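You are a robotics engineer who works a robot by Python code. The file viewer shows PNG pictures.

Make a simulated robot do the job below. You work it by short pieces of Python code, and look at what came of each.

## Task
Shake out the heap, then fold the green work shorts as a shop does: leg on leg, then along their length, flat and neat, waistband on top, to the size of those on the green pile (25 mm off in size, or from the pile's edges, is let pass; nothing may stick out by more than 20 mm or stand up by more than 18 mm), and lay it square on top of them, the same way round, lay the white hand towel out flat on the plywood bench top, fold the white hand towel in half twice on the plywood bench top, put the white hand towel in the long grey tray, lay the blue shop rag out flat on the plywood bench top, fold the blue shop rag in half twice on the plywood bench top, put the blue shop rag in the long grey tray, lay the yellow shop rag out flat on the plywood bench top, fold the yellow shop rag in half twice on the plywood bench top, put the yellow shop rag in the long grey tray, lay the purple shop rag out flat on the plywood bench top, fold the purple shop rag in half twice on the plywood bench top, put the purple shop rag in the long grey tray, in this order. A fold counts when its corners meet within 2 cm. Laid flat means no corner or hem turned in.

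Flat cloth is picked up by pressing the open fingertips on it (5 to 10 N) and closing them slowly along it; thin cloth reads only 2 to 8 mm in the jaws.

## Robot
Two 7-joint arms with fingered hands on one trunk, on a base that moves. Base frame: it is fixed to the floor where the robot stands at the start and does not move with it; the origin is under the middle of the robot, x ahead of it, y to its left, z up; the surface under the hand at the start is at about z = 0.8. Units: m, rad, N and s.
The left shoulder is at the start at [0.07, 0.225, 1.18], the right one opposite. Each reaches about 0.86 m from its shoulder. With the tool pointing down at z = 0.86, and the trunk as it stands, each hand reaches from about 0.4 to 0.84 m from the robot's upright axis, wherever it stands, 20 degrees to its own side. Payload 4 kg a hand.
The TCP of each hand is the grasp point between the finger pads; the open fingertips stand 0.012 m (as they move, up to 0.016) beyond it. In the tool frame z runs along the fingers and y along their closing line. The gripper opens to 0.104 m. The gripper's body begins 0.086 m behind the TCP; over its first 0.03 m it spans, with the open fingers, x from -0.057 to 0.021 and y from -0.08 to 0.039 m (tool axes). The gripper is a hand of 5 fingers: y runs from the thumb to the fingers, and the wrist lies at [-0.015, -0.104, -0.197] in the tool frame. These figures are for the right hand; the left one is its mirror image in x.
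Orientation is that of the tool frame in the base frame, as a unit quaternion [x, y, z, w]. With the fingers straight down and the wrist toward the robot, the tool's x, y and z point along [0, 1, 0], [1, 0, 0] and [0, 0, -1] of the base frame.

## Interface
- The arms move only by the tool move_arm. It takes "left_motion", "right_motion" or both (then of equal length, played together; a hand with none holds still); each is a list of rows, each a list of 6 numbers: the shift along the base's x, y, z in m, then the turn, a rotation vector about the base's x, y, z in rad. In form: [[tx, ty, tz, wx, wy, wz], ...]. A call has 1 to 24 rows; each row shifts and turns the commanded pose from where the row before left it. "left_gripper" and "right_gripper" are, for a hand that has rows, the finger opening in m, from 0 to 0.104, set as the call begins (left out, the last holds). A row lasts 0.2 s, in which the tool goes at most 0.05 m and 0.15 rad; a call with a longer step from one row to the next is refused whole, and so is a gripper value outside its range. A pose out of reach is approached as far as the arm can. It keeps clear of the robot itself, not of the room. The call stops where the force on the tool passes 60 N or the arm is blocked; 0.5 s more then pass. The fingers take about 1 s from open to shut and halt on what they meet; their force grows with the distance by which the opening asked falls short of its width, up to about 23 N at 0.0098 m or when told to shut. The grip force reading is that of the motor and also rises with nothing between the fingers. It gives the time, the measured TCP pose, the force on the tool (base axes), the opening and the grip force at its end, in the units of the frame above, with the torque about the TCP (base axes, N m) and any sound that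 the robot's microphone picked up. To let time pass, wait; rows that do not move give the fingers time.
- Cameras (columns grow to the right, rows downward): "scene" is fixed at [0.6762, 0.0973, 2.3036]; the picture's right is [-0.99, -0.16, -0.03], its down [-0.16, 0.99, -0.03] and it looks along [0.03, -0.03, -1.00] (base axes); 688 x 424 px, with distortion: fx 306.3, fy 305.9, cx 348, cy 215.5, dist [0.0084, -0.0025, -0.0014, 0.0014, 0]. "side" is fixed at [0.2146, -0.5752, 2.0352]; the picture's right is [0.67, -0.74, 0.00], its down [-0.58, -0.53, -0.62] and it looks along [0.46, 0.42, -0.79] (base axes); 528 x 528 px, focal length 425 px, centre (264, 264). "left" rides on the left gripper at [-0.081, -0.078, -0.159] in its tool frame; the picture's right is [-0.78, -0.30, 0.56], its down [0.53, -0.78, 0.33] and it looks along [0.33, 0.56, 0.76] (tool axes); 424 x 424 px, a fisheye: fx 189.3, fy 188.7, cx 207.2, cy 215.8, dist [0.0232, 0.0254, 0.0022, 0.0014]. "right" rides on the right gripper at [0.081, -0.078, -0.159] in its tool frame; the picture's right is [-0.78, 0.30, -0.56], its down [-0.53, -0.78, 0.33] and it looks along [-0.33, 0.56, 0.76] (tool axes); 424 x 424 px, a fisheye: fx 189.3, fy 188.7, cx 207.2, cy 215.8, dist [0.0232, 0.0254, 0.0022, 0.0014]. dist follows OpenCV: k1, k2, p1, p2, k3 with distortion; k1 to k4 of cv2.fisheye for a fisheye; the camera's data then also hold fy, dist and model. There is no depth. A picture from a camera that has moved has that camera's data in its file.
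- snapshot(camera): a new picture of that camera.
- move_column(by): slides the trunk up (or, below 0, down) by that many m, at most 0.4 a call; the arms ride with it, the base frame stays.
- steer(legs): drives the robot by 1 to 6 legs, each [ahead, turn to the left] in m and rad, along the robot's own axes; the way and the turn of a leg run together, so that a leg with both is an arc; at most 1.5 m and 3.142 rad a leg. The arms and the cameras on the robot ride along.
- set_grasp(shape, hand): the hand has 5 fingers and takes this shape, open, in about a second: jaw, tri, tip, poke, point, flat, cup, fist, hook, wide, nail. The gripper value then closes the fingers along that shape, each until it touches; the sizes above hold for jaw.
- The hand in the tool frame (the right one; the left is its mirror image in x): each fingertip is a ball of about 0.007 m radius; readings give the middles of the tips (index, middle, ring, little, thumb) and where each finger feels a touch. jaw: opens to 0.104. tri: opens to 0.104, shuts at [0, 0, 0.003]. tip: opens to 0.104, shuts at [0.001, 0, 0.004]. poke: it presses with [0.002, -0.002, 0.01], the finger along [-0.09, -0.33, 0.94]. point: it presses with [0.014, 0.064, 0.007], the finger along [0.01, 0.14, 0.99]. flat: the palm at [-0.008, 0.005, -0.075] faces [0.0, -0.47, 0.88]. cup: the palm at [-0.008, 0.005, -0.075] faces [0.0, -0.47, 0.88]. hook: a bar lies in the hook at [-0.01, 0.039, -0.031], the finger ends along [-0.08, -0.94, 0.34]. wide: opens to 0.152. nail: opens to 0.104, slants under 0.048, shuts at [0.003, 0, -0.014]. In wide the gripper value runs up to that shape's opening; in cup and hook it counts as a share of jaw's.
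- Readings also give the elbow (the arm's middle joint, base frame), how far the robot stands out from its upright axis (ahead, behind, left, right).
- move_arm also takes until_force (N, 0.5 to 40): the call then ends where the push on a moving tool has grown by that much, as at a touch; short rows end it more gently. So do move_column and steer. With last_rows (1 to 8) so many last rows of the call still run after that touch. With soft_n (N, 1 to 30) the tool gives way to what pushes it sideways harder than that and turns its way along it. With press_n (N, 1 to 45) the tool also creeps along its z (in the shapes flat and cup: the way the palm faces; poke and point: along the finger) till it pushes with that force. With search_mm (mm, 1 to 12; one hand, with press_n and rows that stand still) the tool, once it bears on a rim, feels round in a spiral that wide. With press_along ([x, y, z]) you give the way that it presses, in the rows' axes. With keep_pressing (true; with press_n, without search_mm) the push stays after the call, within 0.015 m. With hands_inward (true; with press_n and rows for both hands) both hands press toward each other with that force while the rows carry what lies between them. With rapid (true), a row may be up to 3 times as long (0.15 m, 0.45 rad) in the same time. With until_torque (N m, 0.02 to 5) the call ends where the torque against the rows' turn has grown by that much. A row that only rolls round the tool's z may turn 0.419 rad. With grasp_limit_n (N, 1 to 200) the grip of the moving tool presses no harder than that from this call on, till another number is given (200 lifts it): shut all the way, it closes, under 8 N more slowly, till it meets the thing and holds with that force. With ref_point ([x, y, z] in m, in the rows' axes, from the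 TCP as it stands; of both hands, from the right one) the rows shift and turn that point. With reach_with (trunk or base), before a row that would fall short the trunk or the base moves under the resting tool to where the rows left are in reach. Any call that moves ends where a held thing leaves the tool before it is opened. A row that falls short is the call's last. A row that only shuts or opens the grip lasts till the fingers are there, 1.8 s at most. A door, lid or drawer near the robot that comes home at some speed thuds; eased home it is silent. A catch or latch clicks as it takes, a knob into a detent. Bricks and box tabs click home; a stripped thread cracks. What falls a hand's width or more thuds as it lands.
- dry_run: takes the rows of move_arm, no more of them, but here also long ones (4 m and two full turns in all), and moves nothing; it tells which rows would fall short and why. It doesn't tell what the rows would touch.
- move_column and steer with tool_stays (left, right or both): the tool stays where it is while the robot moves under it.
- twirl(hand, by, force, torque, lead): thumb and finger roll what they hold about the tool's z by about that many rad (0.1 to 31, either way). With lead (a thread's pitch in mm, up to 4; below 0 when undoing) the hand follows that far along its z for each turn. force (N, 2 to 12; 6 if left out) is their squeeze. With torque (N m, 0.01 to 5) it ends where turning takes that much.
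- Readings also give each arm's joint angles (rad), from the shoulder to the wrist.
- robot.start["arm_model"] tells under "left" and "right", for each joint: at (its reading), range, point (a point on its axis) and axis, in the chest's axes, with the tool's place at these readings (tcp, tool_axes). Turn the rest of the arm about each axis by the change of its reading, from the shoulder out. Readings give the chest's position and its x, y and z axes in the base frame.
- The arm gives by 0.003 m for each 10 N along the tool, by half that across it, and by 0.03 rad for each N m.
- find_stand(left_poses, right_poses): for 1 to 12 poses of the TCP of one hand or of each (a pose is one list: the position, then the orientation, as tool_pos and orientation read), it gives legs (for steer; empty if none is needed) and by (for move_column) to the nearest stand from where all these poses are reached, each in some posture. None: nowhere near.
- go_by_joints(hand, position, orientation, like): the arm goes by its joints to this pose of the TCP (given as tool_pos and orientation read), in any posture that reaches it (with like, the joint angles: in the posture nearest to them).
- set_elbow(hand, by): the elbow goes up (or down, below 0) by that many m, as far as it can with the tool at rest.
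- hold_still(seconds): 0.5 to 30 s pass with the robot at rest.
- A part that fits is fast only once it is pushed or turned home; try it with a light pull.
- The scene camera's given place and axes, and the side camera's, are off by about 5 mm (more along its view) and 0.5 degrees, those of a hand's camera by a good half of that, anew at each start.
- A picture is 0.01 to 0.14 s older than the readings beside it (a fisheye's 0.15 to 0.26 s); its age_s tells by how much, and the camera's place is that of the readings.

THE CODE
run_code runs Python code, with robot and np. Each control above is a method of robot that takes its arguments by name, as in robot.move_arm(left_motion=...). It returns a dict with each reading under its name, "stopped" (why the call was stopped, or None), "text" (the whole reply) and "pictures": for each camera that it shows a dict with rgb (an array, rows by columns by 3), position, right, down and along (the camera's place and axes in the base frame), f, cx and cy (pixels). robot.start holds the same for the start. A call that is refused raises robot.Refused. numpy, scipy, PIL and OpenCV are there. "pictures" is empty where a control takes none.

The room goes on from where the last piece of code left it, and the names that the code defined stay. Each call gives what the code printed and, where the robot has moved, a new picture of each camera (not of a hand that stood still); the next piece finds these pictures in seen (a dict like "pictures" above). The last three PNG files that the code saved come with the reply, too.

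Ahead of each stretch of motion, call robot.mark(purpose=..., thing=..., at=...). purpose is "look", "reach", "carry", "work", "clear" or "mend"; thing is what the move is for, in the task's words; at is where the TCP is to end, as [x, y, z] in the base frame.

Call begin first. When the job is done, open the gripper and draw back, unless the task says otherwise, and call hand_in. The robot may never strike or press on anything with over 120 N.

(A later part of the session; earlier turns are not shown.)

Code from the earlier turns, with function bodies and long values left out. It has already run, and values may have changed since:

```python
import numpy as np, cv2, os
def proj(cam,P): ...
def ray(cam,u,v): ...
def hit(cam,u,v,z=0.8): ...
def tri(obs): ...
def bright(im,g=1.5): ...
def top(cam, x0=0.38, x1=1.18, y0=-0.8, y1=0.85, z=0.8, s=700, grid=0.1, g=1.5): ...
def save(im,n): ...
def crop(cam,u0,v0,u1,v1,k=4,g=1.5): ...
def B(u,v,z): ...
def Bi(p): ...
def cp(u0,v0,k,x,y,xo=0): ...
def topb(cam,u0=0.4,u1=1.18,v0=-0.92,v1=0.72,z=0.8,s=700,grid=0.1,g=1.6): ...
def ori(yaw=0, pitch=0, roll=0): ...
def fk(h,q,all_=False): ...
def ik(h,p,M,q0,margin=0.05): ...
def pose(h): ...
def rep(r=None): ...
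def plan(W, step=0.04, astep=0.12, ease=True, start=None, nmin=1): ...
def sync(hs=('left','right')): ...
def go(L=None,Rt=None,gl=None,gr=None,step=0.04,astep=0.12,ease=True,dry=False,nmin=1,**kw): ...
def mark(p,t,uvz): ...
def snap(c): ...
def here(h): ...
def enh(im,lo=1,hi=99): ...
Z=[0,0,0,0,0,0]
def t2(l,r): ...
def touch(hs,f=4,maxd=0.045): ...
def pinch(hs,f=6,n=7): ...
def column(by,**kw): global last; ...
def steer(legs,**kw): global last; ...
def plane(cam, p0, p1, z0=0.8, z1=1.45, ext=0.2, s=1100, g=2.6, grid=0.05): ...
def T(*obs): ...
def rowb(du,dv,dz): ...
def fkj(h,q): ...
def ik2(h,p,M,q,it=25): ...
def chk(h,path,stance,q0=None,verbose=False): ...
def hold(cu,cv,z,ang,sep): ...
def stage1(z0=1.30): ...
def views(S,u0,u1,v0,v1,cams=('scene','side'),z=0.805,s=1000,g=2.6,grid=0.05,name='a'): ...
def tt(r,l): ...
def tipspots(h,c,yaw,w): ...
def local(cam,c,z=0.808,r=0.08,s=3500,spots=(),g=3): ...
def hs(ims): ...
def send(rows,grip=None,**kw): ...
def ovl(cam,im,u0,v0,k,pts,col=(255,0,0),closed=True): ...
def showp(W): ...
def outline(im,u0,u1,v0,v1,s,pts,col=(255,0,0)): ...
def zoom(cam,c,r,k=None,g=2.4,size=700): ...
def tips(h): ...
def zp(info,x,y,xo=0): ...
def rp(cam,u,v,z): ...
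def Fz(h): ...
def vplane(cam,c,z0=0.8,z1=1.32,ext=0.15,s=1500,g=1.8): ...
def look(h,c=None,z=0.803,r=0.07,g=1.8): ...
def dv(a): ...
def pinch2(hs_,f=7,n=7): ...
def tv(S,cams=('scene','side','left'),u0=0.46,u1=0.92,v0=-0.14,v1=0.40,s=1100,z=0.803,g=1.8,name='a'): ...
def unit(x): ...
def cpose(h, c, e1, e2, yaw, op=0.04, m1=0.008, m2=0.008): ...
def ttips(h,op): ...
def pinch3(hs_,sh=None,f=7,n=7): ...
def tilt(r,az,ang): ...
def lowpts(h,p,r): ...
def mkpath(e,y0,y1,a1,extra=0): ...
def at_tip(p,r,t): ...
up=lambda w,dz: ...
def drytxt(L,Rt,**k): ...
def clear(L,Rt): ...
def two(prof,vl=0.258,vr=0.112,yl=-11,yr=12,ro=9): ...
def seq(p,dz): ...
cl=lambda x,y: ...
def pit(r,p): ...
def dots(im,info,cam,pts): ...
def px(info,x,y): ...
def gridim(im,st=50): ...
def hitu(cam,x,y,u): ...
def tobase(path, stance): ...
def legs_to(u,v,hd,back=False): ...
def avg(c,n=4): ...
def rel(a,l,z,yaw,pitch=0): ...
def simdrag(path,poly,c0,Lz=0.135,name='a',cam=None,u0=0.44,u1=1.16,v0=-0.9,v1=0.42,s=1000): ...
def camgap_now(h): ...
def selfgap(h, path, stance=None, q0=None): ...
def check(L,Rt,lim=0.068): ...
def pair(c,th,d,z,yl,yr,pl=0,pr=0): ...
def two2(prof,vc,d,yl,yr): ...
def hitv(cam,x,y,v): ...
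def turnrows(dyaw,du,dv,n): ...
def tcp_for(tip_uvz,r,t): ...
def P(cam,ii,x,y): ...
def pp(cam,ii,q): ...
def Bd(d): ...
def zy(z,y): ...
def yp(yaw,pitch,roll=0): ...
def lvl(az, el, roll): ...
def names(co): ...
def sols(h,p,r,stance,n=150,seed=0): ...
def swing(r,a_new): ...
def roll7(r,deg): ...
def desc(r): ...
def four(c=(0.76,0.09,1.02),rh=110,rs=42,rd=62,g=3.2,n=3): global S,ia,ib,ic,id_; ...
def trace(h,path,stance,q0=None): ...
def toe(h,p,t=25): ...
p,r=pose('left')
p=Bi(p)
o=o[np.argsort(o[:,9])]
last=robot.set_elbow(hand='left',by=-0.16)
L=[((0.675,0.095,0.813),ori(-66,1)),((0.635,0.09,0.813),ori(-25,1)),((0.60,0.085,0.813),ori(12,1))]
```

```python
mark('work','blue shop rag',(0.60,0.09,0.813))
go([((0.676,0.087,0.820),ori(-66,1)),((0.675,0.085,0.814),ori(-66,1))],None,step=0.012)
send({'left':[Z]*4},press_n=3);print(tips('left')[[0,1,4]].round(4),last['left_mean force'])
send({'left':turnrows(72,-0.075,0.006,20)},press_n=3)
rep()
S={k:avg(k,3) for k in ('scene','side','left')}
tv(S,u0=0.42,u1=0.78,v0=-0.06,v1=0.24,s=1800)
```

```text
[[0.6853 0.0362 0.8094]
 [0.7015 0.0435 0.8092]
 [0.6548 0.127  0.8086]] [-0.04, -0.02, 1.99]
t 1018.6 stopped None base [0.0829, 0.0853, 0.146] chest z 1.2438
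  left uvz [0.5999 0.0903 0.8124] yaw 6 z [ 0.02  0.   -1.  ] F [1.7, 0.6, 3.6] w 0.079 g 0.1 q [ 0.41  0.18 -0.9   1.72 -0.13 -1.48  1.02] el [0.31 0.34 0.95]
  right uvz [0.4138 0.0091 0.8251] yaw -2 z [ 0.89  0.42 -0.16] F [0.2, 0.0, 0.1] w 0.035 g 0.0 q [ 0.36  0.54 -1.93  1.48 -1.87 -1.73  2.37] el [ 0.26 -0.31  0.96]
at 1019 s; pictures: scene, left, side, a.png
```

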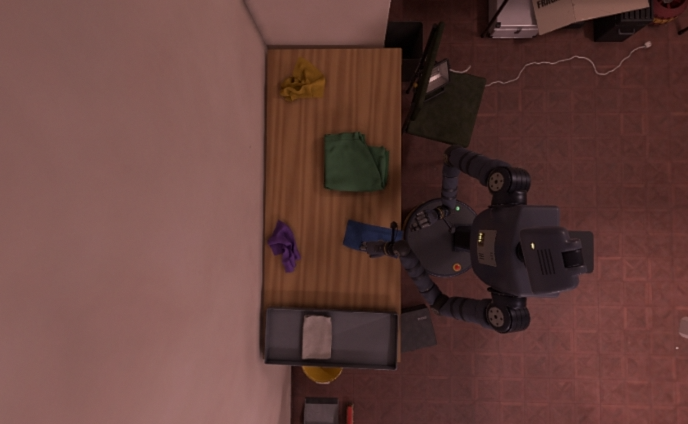

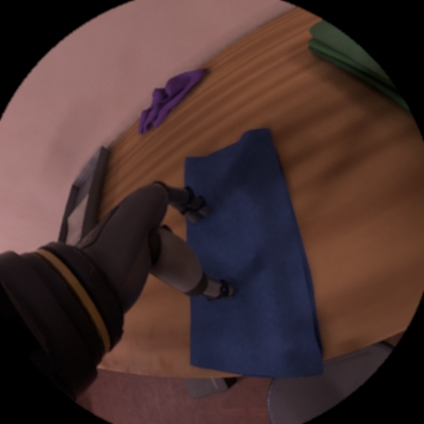

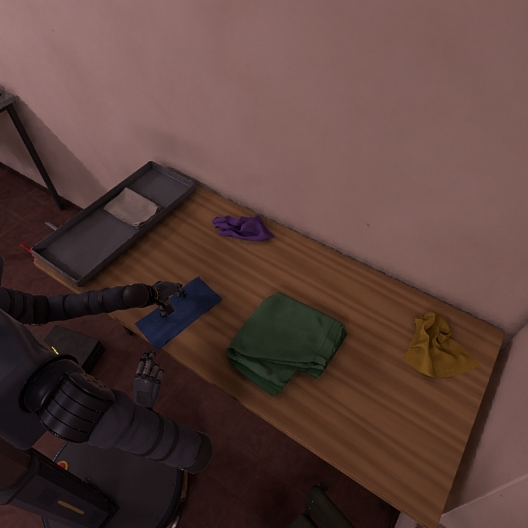

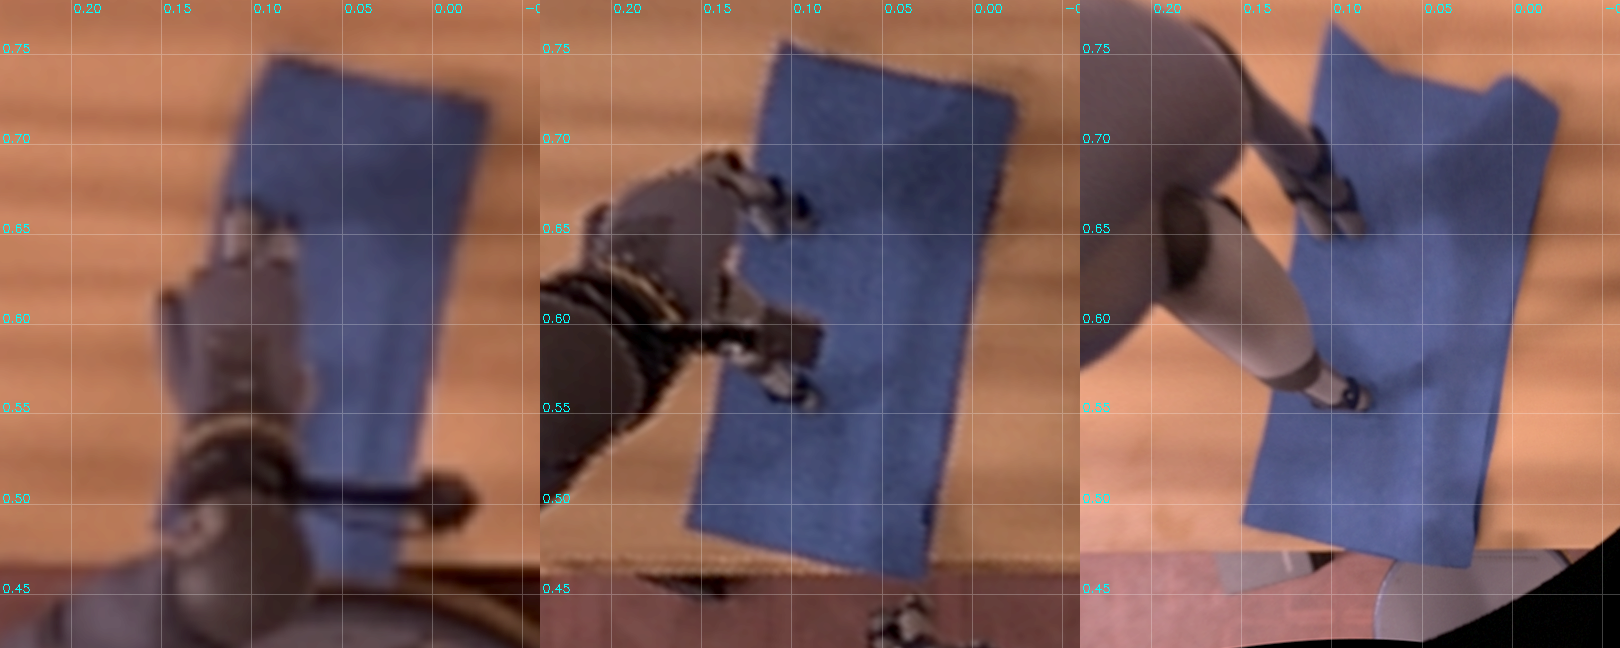

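```python
send({'left':turnrows(14,-0.018,0.014,8)},press_n=3)
rep()
S={k:avg(k,3) for k in ('scene','side','left','right')}
tv(S,u0=0.42,u1=0.78,v0=-0.06,v1=0.24,s=1800)
a,ia=zoom(S['right'],(0.46,0.06,0.80),90,g=3);save(a,'b')
```

```text
t 1020.8 stopped None base [0.0829, 0.0853, 0.146] chest z 1.2438
  left uvz [0.5848 0.1052 0.8112] yaw 20 z [ 0.02  0.01 -1.  ] F [0.5, -0.5, 3.7] w 0.0806 g 0.0 q [ 0.35  0.13 -0.88  1.74 -0.28 -1.63  1.18] el [0.29 0.32 0.94]
  right uvz [0.4138 0.009  0.8251] yaw -2 z [ 0.89  0.42 -0.16] F [-0.3, 0.6, -0.1] w 0.035 g 0.0 q [ 0.36  0.54 -1.93  1.48 -1.87 -1.73  2.37] el [ 0.26 -0.31  0.96]
at 1021 s; pictures: scene, left, side, a.png, b.png
```

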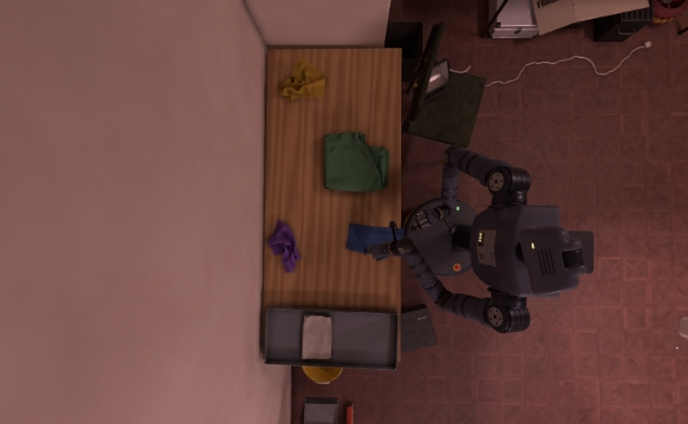

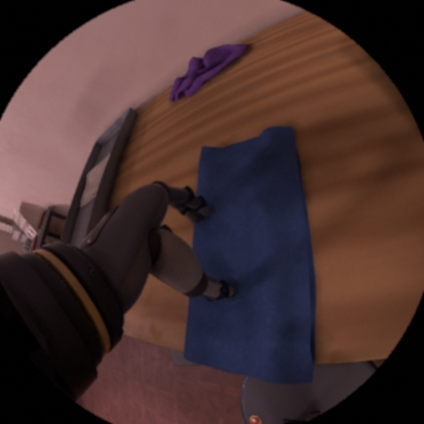

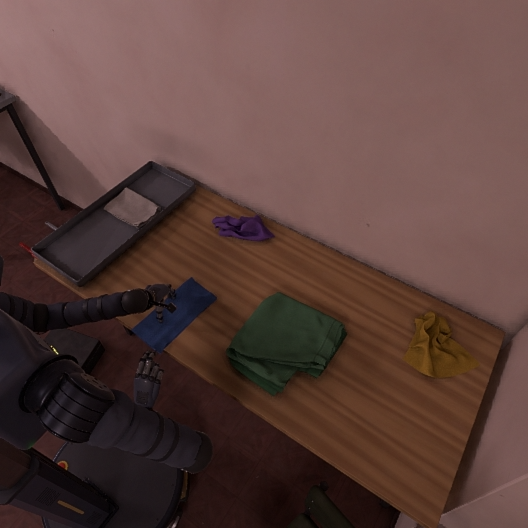

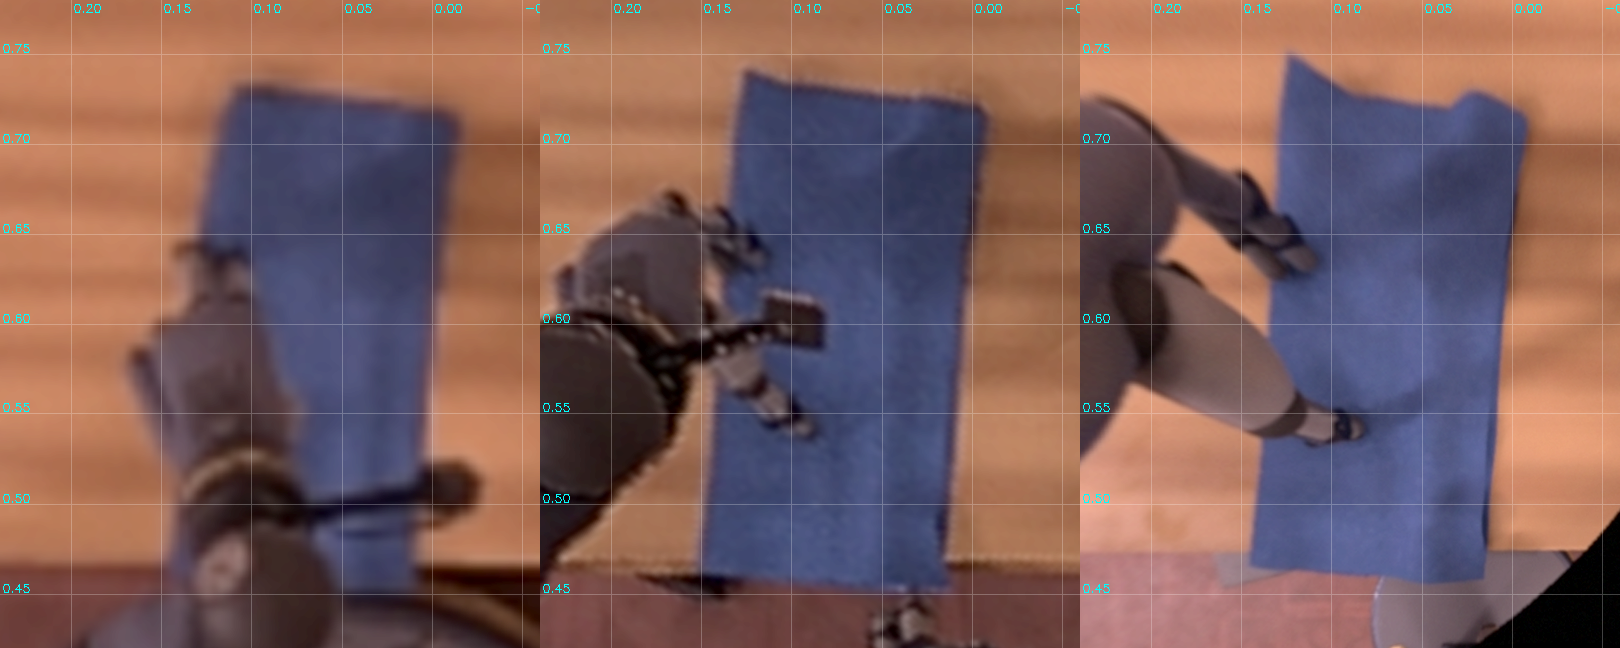

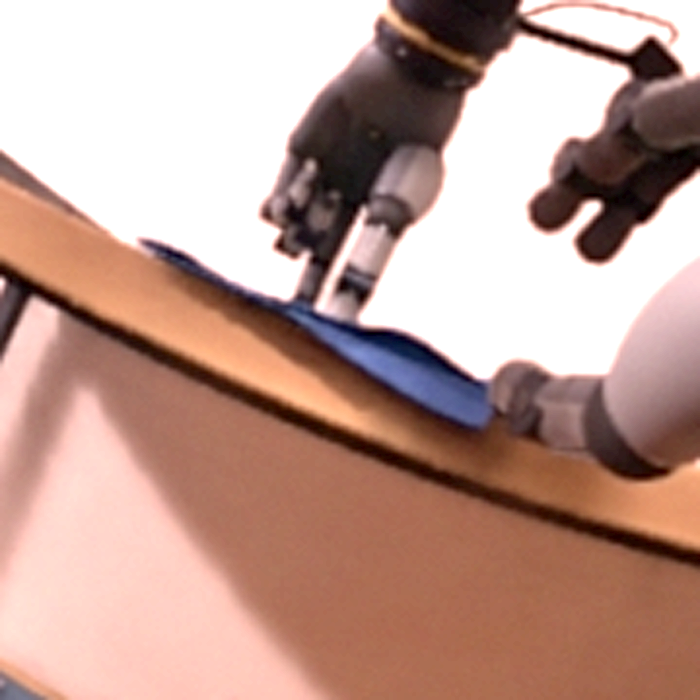

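```python
print(hitu(S['right'],*px(ia,485,428),0.452).round(4),hitu(S['right'],*px(ia,140,242),0.46).round(4))
Rt=[((0.43,0.02,0.808),toe('right',80)),((0.453,0.031,0.806),toe('right',80)),((0.454,0.031,0.816),toe('right',80))]
if check(None,Rt):
    mark('reach','blue shop rag',(0.454,0.031,0.816))
    go(None,Rt,step=0.012);print(tips('right')[[0,1,4]].round(4),last['right_contact_force'])
    mark('work','blue shop rag',(0.566,0.108,0.812))
    send({'left':turnrows(4,-0.019,0.004,5)},press_n=3)
    rep()
S={k:avg(k,3) for k in ('scene','side','left','right')}
tv(S,u0=0.40,u1=0.76,v0=-0.06,v1=0.24,s=1800)
a,ia=zoom(S['right'],(0.45,0.05,0.80),80,g=3);b,ib=zoom(S['left'],(0.45,0.05,0.80),80,g=3);save(hs([a,b]),'b')
```

```text
[0.452  0.0118 0.7917] [0.46   0.1454 0.8045]
every row is in reach | right cam/forearm [0.107, 0.107, 0.107] | hands 0.080
[[0.4566 0.0409 0.8408]
 [0.463  0.0239 0.8391]
 [0.4506 0.0321 0.7903]] [-0.4, 0.0, -0.1]
t 1024.3 stopped None base [0.0829, 0.0853, 0.146] chest z 1.2438
  left uvz [0.5635 0.1093 0.8116] yaw 24 z [ 0.02  0.01 -1.  ] F [1.4, -0.8, 2.7] w 0.0806 g 0.0 q [ 0.3   0.12 -0.88  1.78 -0.33 -1.7   1.23] el [0.28 0.32 0.93]
  right uvz [0.4542 0.0305 0.8176] yaw 2 z [ 0.89  0.43 -0.16] F [-0.1, 0.0, 0.3] w 0.035 g 0.0 q [ 0.4   0.47 -1.89  1.39 -1.83 -1.66  2.42] el [ 0.28 -0.29  0.96]
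at 1025 s; pictures: scene, right, left, side, a.png, b.png
```

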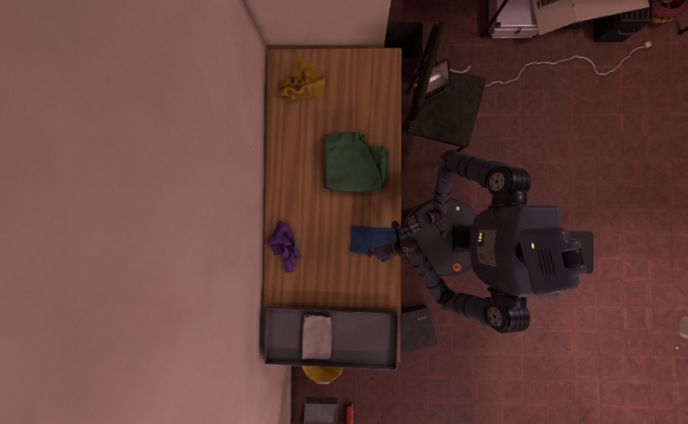

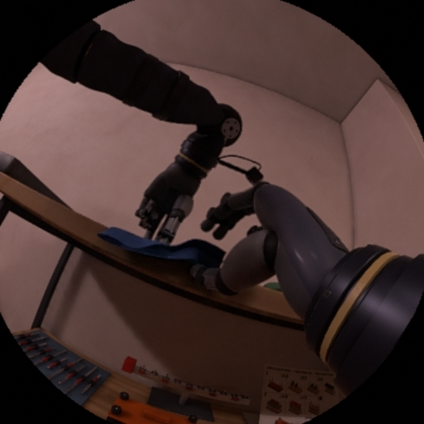

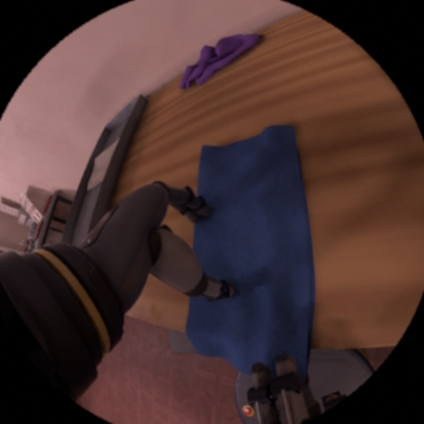

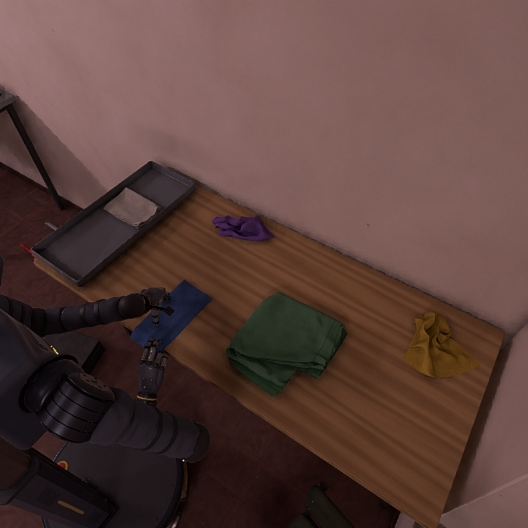

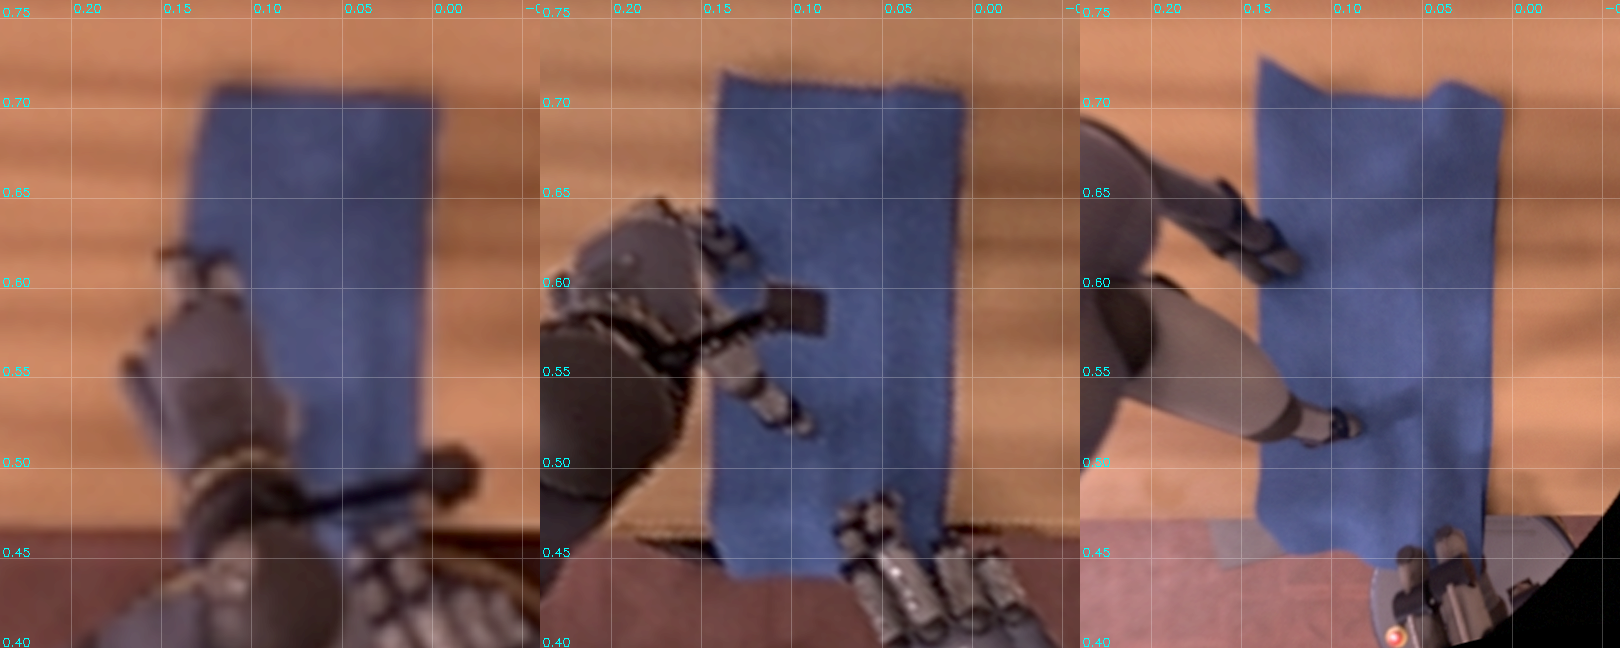

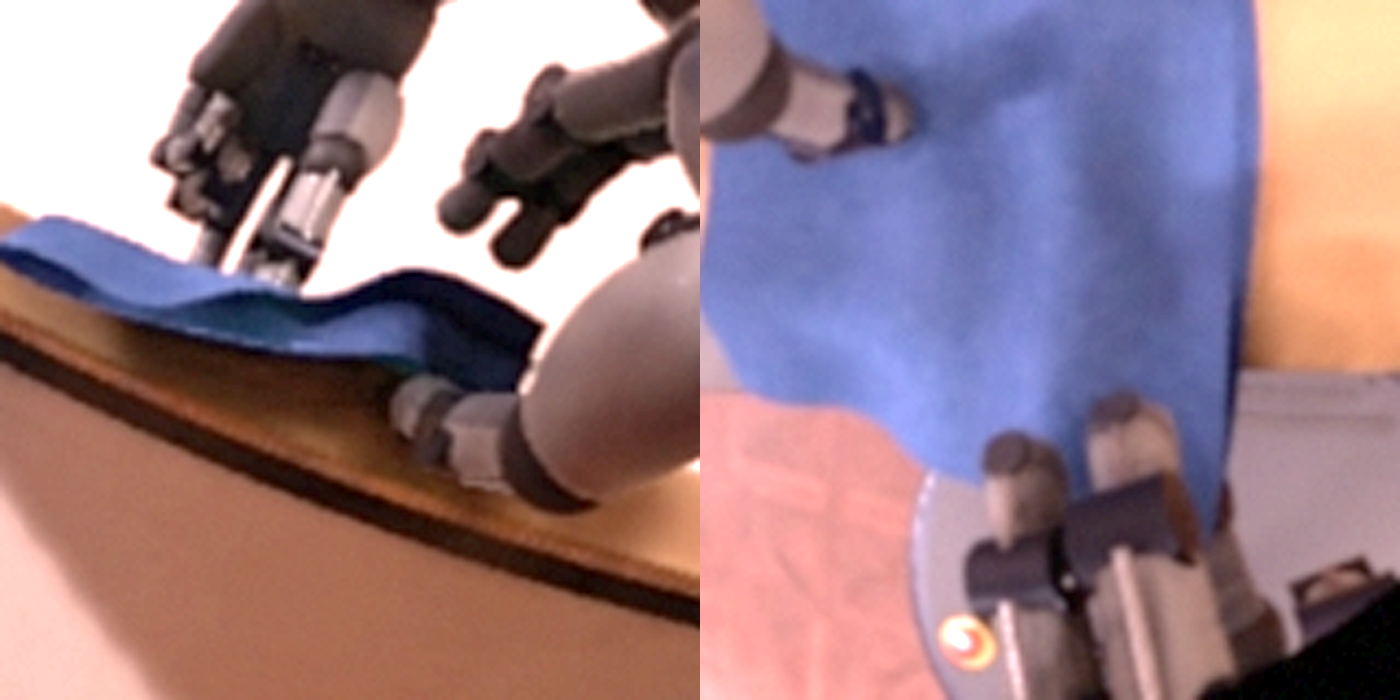

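```python
mark('reach','blue shop rag',(0.453,0.031,0.807))
send({'right':[rowb(-0.0005,0,-0.003)]*3+[Z]*3},{'right':0.0},grasp_limit_n=8);rep();print(tips('right')[[0,1,4]].round(4))
L=[((0.56,0.115,0.85),ori(18,3)),((0.50,0.15,0.885),toe('left',22,10)),((0.44,0.165,0.87),toe('left',55)),((0.412,0.15,0.81),toe('left',80))]
if check(L,None):
    mark('reach','blue shop rag',(0.412,0.15,0.81))
    go(L[:1],None,step=0.025);go(L[1:],None,gl=0.05,astep=0.14);rep()
S={k:avg(k,4) for k in ('scene','side','left','right')}
a,ia=zoom(S['right'],(0.45,0.09,0.80),80,g=3);b,ib=zoom(S['left'],(0.45,0.10,0.80),80,g=3);save(hs([b,a]),'b')
a,ic=zoom(S['scene'],(0.5,0.09,0.80),35,g=3);b,id_=zoom(S['side'],(0.5,0.10,0.80),45,g=3);save(hs([a,b]),'a')
```

```text
t 1026.2 stopped None base [0.0829, 0.0853, 0.146] chest z 1.2438
  left uvz [0.5622 0.1089 0.8123] yaw 24 z [ 0.02  0.01 -1.  ] F [1.0, 0.4, 2.4] w 0.0812 g 0.0 q [ 0.3   0.12 -0.88  1.78 -0.33 -1.7   1.23] el [0.28 0.32 0.93]
  right uvz [0.4515 0.0321 0.8072] yaw 2 z [ 0.89  0.43 -0.16] F [-0.6, 0.4, 0.7] w 0.0 g 3.4 q [ 0.38  0.46 -1.89  1.35 -1.83 -1.68  2.45] el [ 0.27 -0.28  0.96]
[[0.4512 0.0423 0.8093]
 [0.4606 0.0266 0.8093]
 [0.4528 0.0337 0.7959]]
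every row is in reach | left cam/forearm [0.107, 0.107, 0.107, 0.107] | hands 0.072
t 1030.4 stopped None base [0.0829, 0.0853, 0.146] chest z 1.2441
  left uvz [0.4115 0.1484 0.81  ] yaw 2 z [ 0.9  -0.42 -0.15] F [0.0, 0.8, -0.4] w 0.0502 g 0.0 q [-0.13  0.54 -1.19  1.4  -2.35 -1.42  2.64] el [0.14 0.45 0.95]
  right uvz [0.4515 0.0308 0.8082] yaw 1 z [ 0.89  0.43 -0.16] F [0.0, -0.5, 1.7] w 0.0 g 7.9 q [ 0.38  0.45 -1.89  1.34 -1.83 -1.68  2.44] el [ 0.27 -0.28  0.96]
at 1030 s; pictures: scene, right, left, side, b.png, a.png
```

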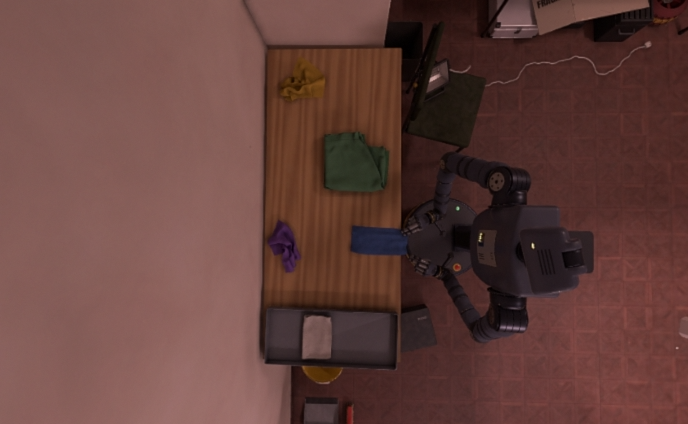

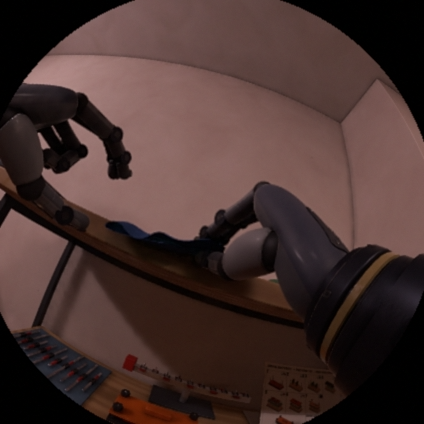

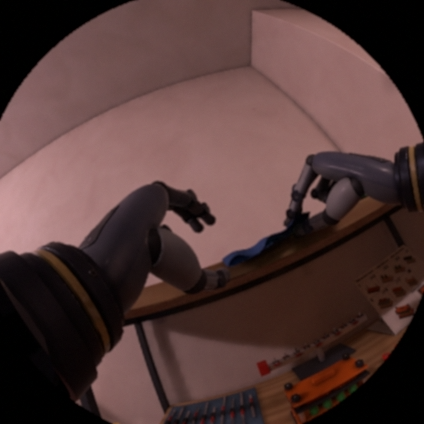

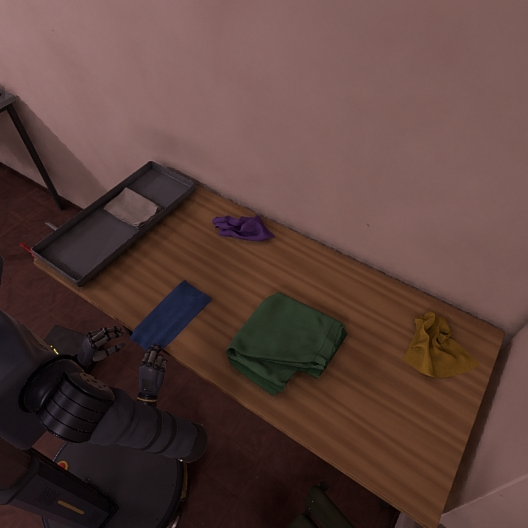

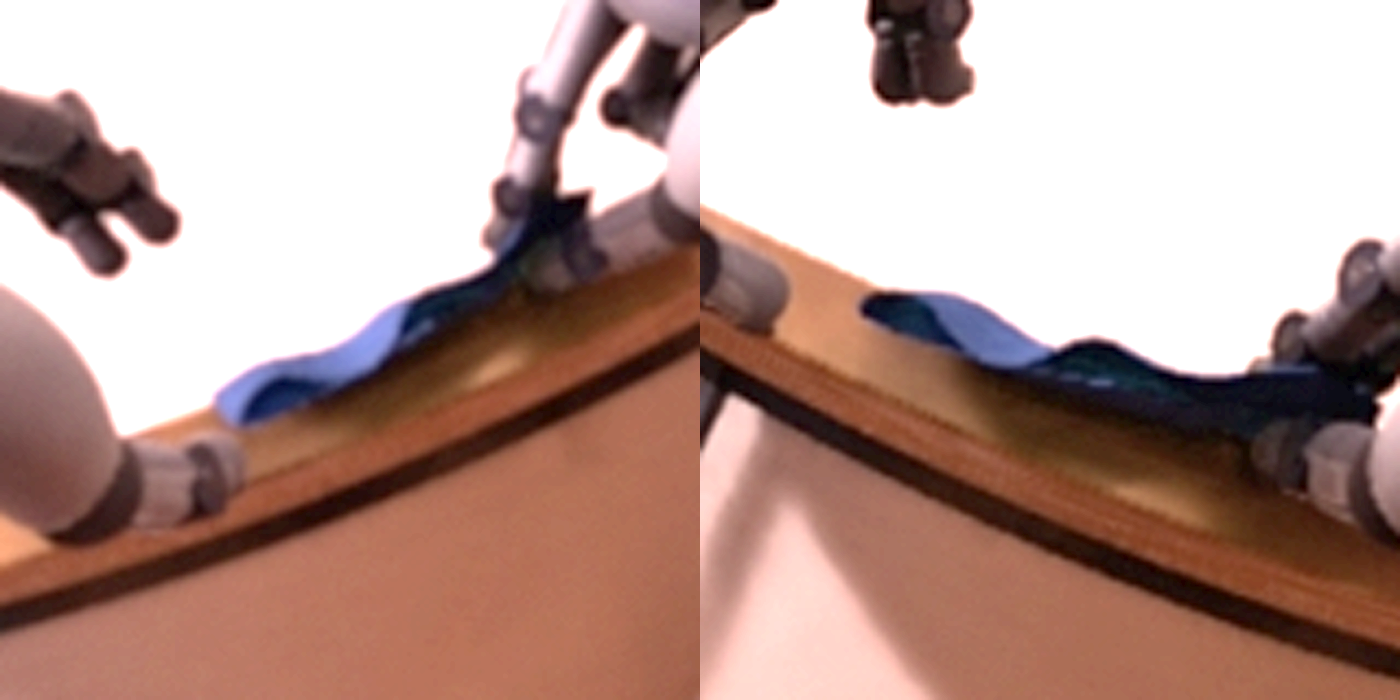

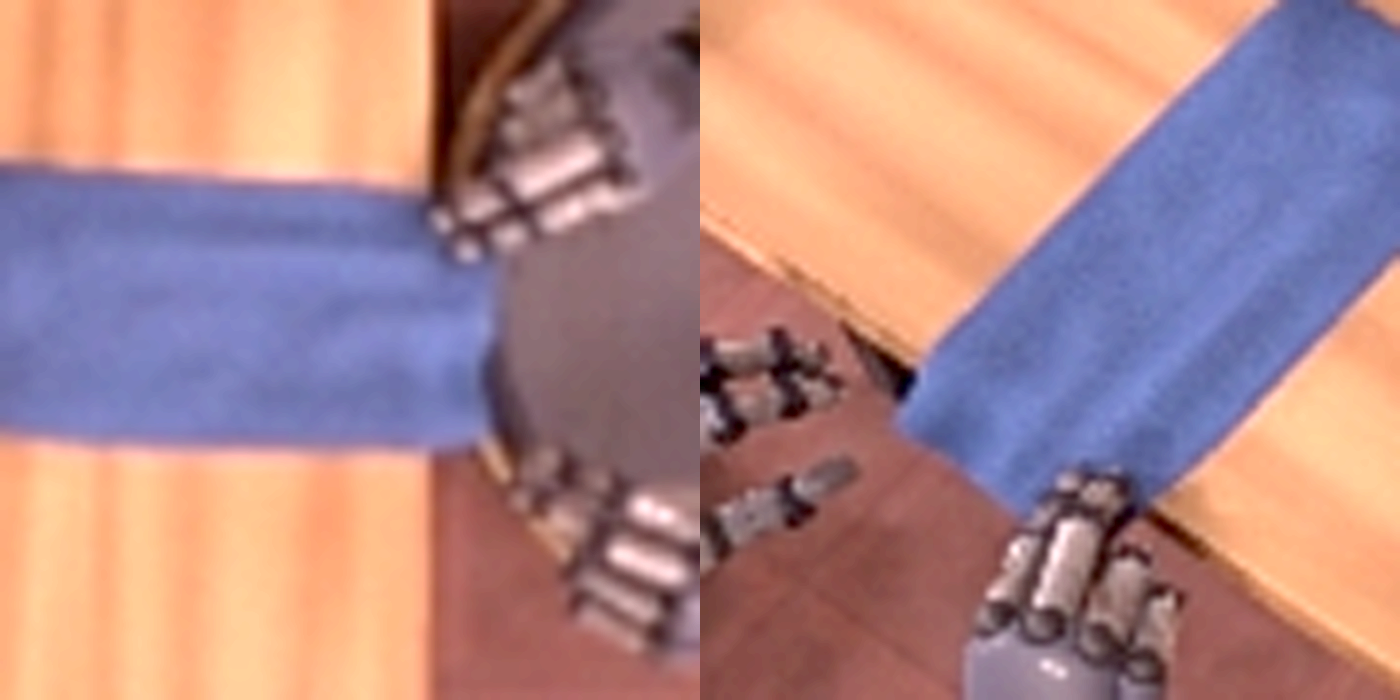

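```python
print(T(P(S['left'],ib,236,425),P(S['right'],ia,160,312)),T(P(S['left'],ib,330,392),P(S['right'],ia,300,368)))
print('R top corner',hitu(S['left'],*px(ib,594,188),0.435).round(4))
print(tips('left')[[0,1,4]].round(4))
L=[((0.44,0.132,0.804),toe('left',80)),((0.455,0.124,0.804),toe('left',80)),((0.453,0.124,0.82),toe('left',80))]
print(check(L,None))
```

```text
(array([0.4439, 0.1376, 0.7906]), array([0.001, 0.001])) (array([0.4695, 0.1074, 0.7946]), array([0.0005, 0.0005]))
R top corner [0.435  0.0176 0.8132]
[[0.417  0.1379 0.8416]
 [0.424  0.1549 0.8409]
 [0.4095 0.1476 0.7761]]
every row is in reach | left cam/forearm [0.107, 0.107, 0.107] | hands 0.039
True
at 1030 s; pictures: scene, side
```

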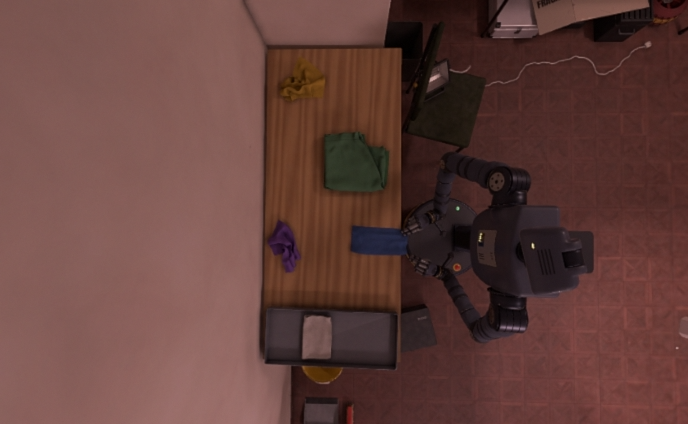

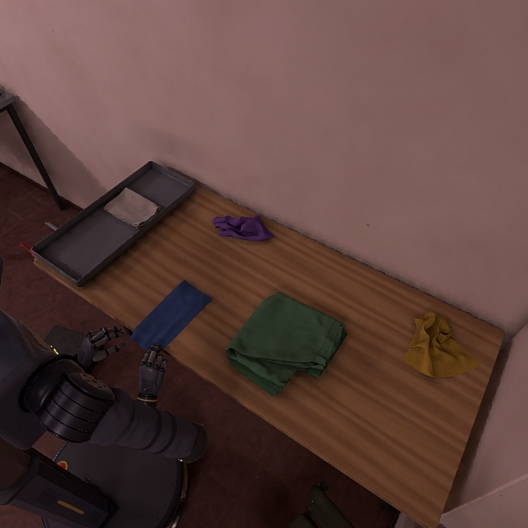

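```python
mark('reach','blue shop rag',(0.455,0.122,0.807))
go([((0.44,0.131,0.805),toe('left',80)),((0.456,0.122,0.806),toe('left',80))],None,step=0.015);print(tips('left')[[0,1,4]].round(4),last['left_contact_force'])
send({'left':[rowb(-0.001,0,0.0005)]*3+[Z]*5},{'left':0.0},grasp_limit_n=8);rep();print(tips('left')[[0,1,4]].round(4))
S={k:avg(k,4) for k in ('scene','side','left','right')}
a,ia=zoom(S['right'],(0.45,0.09,0.80),80,g=3);b,ib=zoom(S['left'],(0.45,0.10,0.80),80,g=3);save(hs([b,a]),'b')
tv(S,cams=('scene','side'),u0=0.40,u1=0.76,v0=-0.06,v1=0.24,s=2200)
```

```text
[[0.4619 0.1105 0.8354]
 [0.4689 0.1275 0.8348]
 [0.4542 0.1204 0.7701]] [0.0, -0.2, 0.2]
t 1033.8 stopped None base [0.0829, 0.0853, 0.146] chest z 1.2441
  left uvz [0.4524 0.1208 0.8061] yaw 1 z [ 0.89 -0.42 -0.16] F [-1.9, -1.5, 0.7] w 0.0 g 2.4 q [-0.04  0.46 -1.19  1.35 -2.32 -1.35  2.64] el [0.16 0.43 0.94]
  right uvz [0.4514 0.0307 0.8082] yaw 1 z [ 0.89  0.43 -0.16] F [0.9, 0.7, 1.7] w 0.0 g 8.2 q [ 0.38  0.45 -1.89  1.34 -1.83 -1.68  2.45] el [ 0.27 -0.28  0.96]
[[0.4524 0.1102 0.808 ]
 [0.4611 0.1268 0.8091]
 [0.4551 0.1191 0.7954]]
at 1034 s; pictures: scene, left, side, b.png, a.png
```

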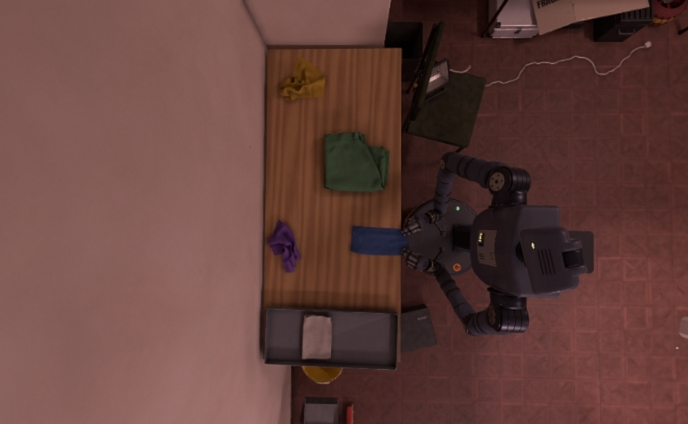

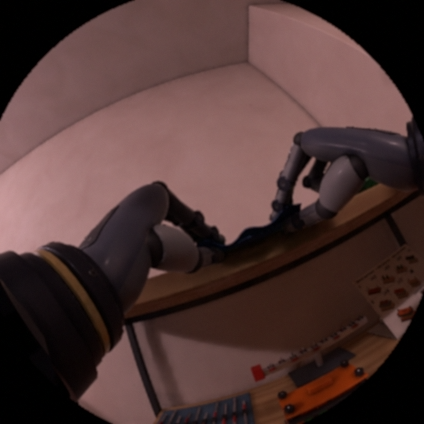

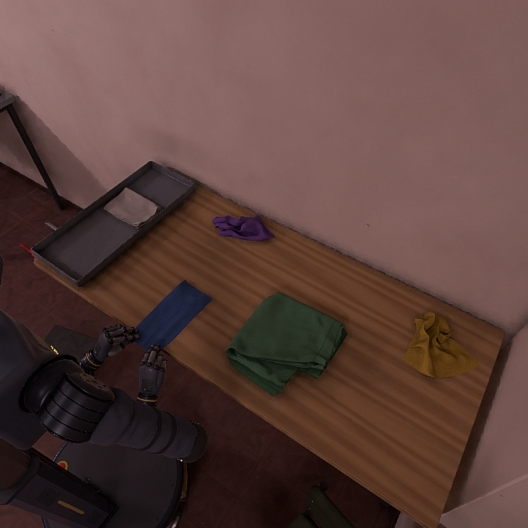

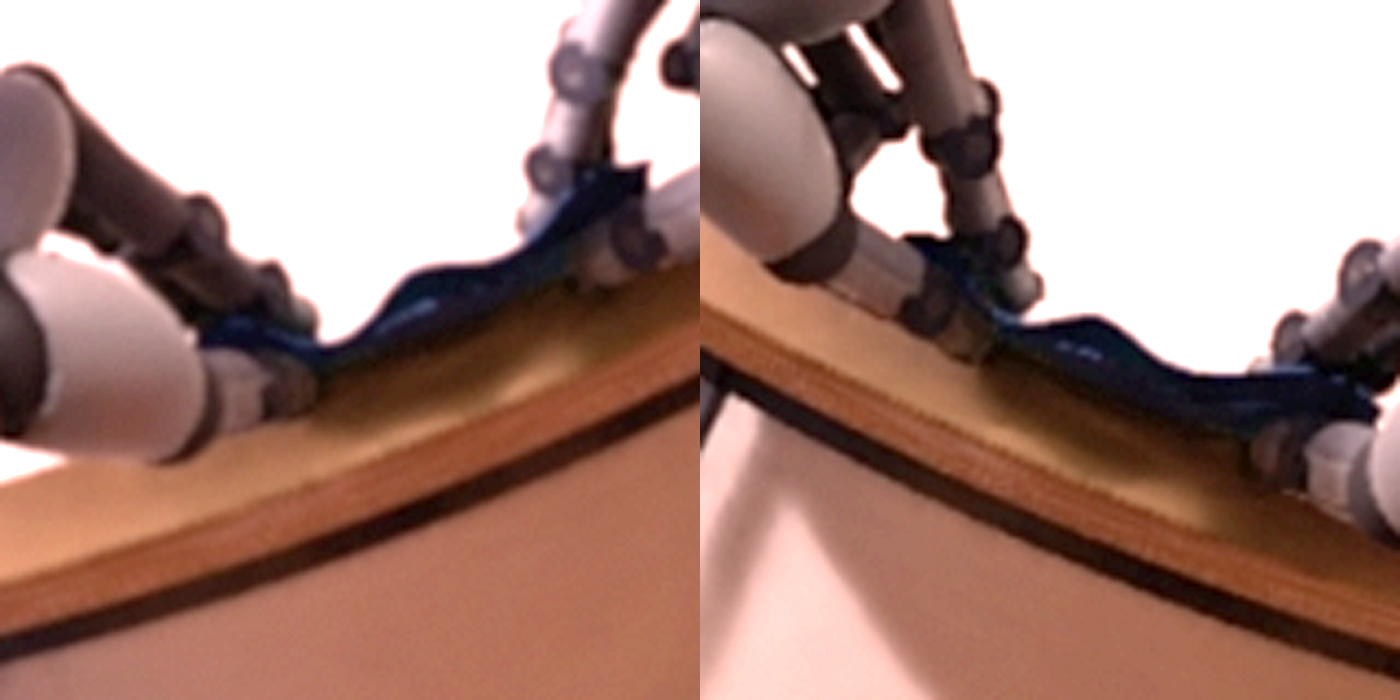

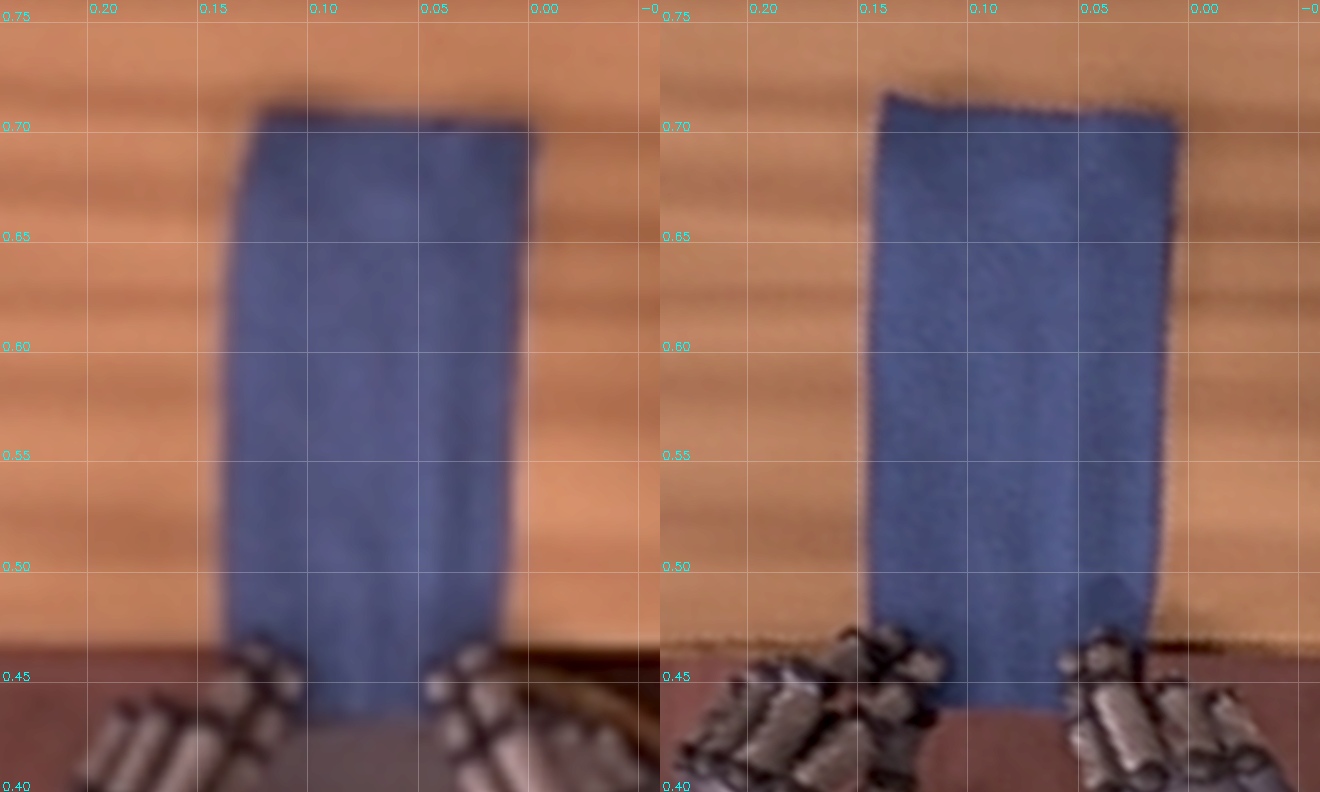

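```python
def arc2(pr,vr0,vl0,dv,u0=0.452,u1=0.686,dl=0.0):
    L=[];Rt=[]
    for u,z,p in pr:
        s=(u-u0)/(u1-u0)
        L.append(((u+dl*s,vl0+dv*s,z),toe('left',p)));Rt.append(((u,vr0+dv*s,z),toe('right',p)))
    return L,Rt
pr=[(0.454,0.826,73),(0.475,0.865,52),(0.52,0.903,25),(0.571,0.915,0),(0.625,0.902,-20),(0.665,0.866,-33),(0.686,0.83,-40)]
L,Rt=arc2(pr,0.031,0.121,-0.011,dl=0.005)
if check(L,Rt):
    mark('work','blue shop rag',(0.686,0.065,0.83))
    go(L[:5],Rt[:5],step=0.02,astep=0.1);rep()
    four((0.63,0.07,0.83),rh=130,rs=40,rd=55)
```

```text
every row is in reach | left cam/forearm [0.107, 0.107, 0.107, 0.107, 0.107, 0.107, 0.107] | right cam/forearm [0.107, 0.107, 0.107, 0.107, 0.107, 0.107, 0.107] | hands 0.036
t 1038.4 stopped None base [0.0829, 0.0853, 0.146] chest z 1.2441
  left uvz [0.6294 0.1127 0.9019] yaw 0 z [-0.31 -0.42 -0.85] F [-0.6, -0.5, -0.1] w 0.0 g 3.1 q [ 0.7   0.43 -0.8   1.7   0.79 -1.4   1.04] el [0.38 0.42 1.02]
  right uvz [0.6246 0.023  0.9042] yaw 0 z [-0.31  0.43 -0.85] F [-1.0, 0.4, -0.8] w 0.0 g 7.6 q [ 1.23  0.64 -1.55  1.71  1.12 -0.96  1.36] el [ 0.43 -0.33  1.15]
at 1038 s; pictures: scene, right, left, side, a.png, b.png
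```

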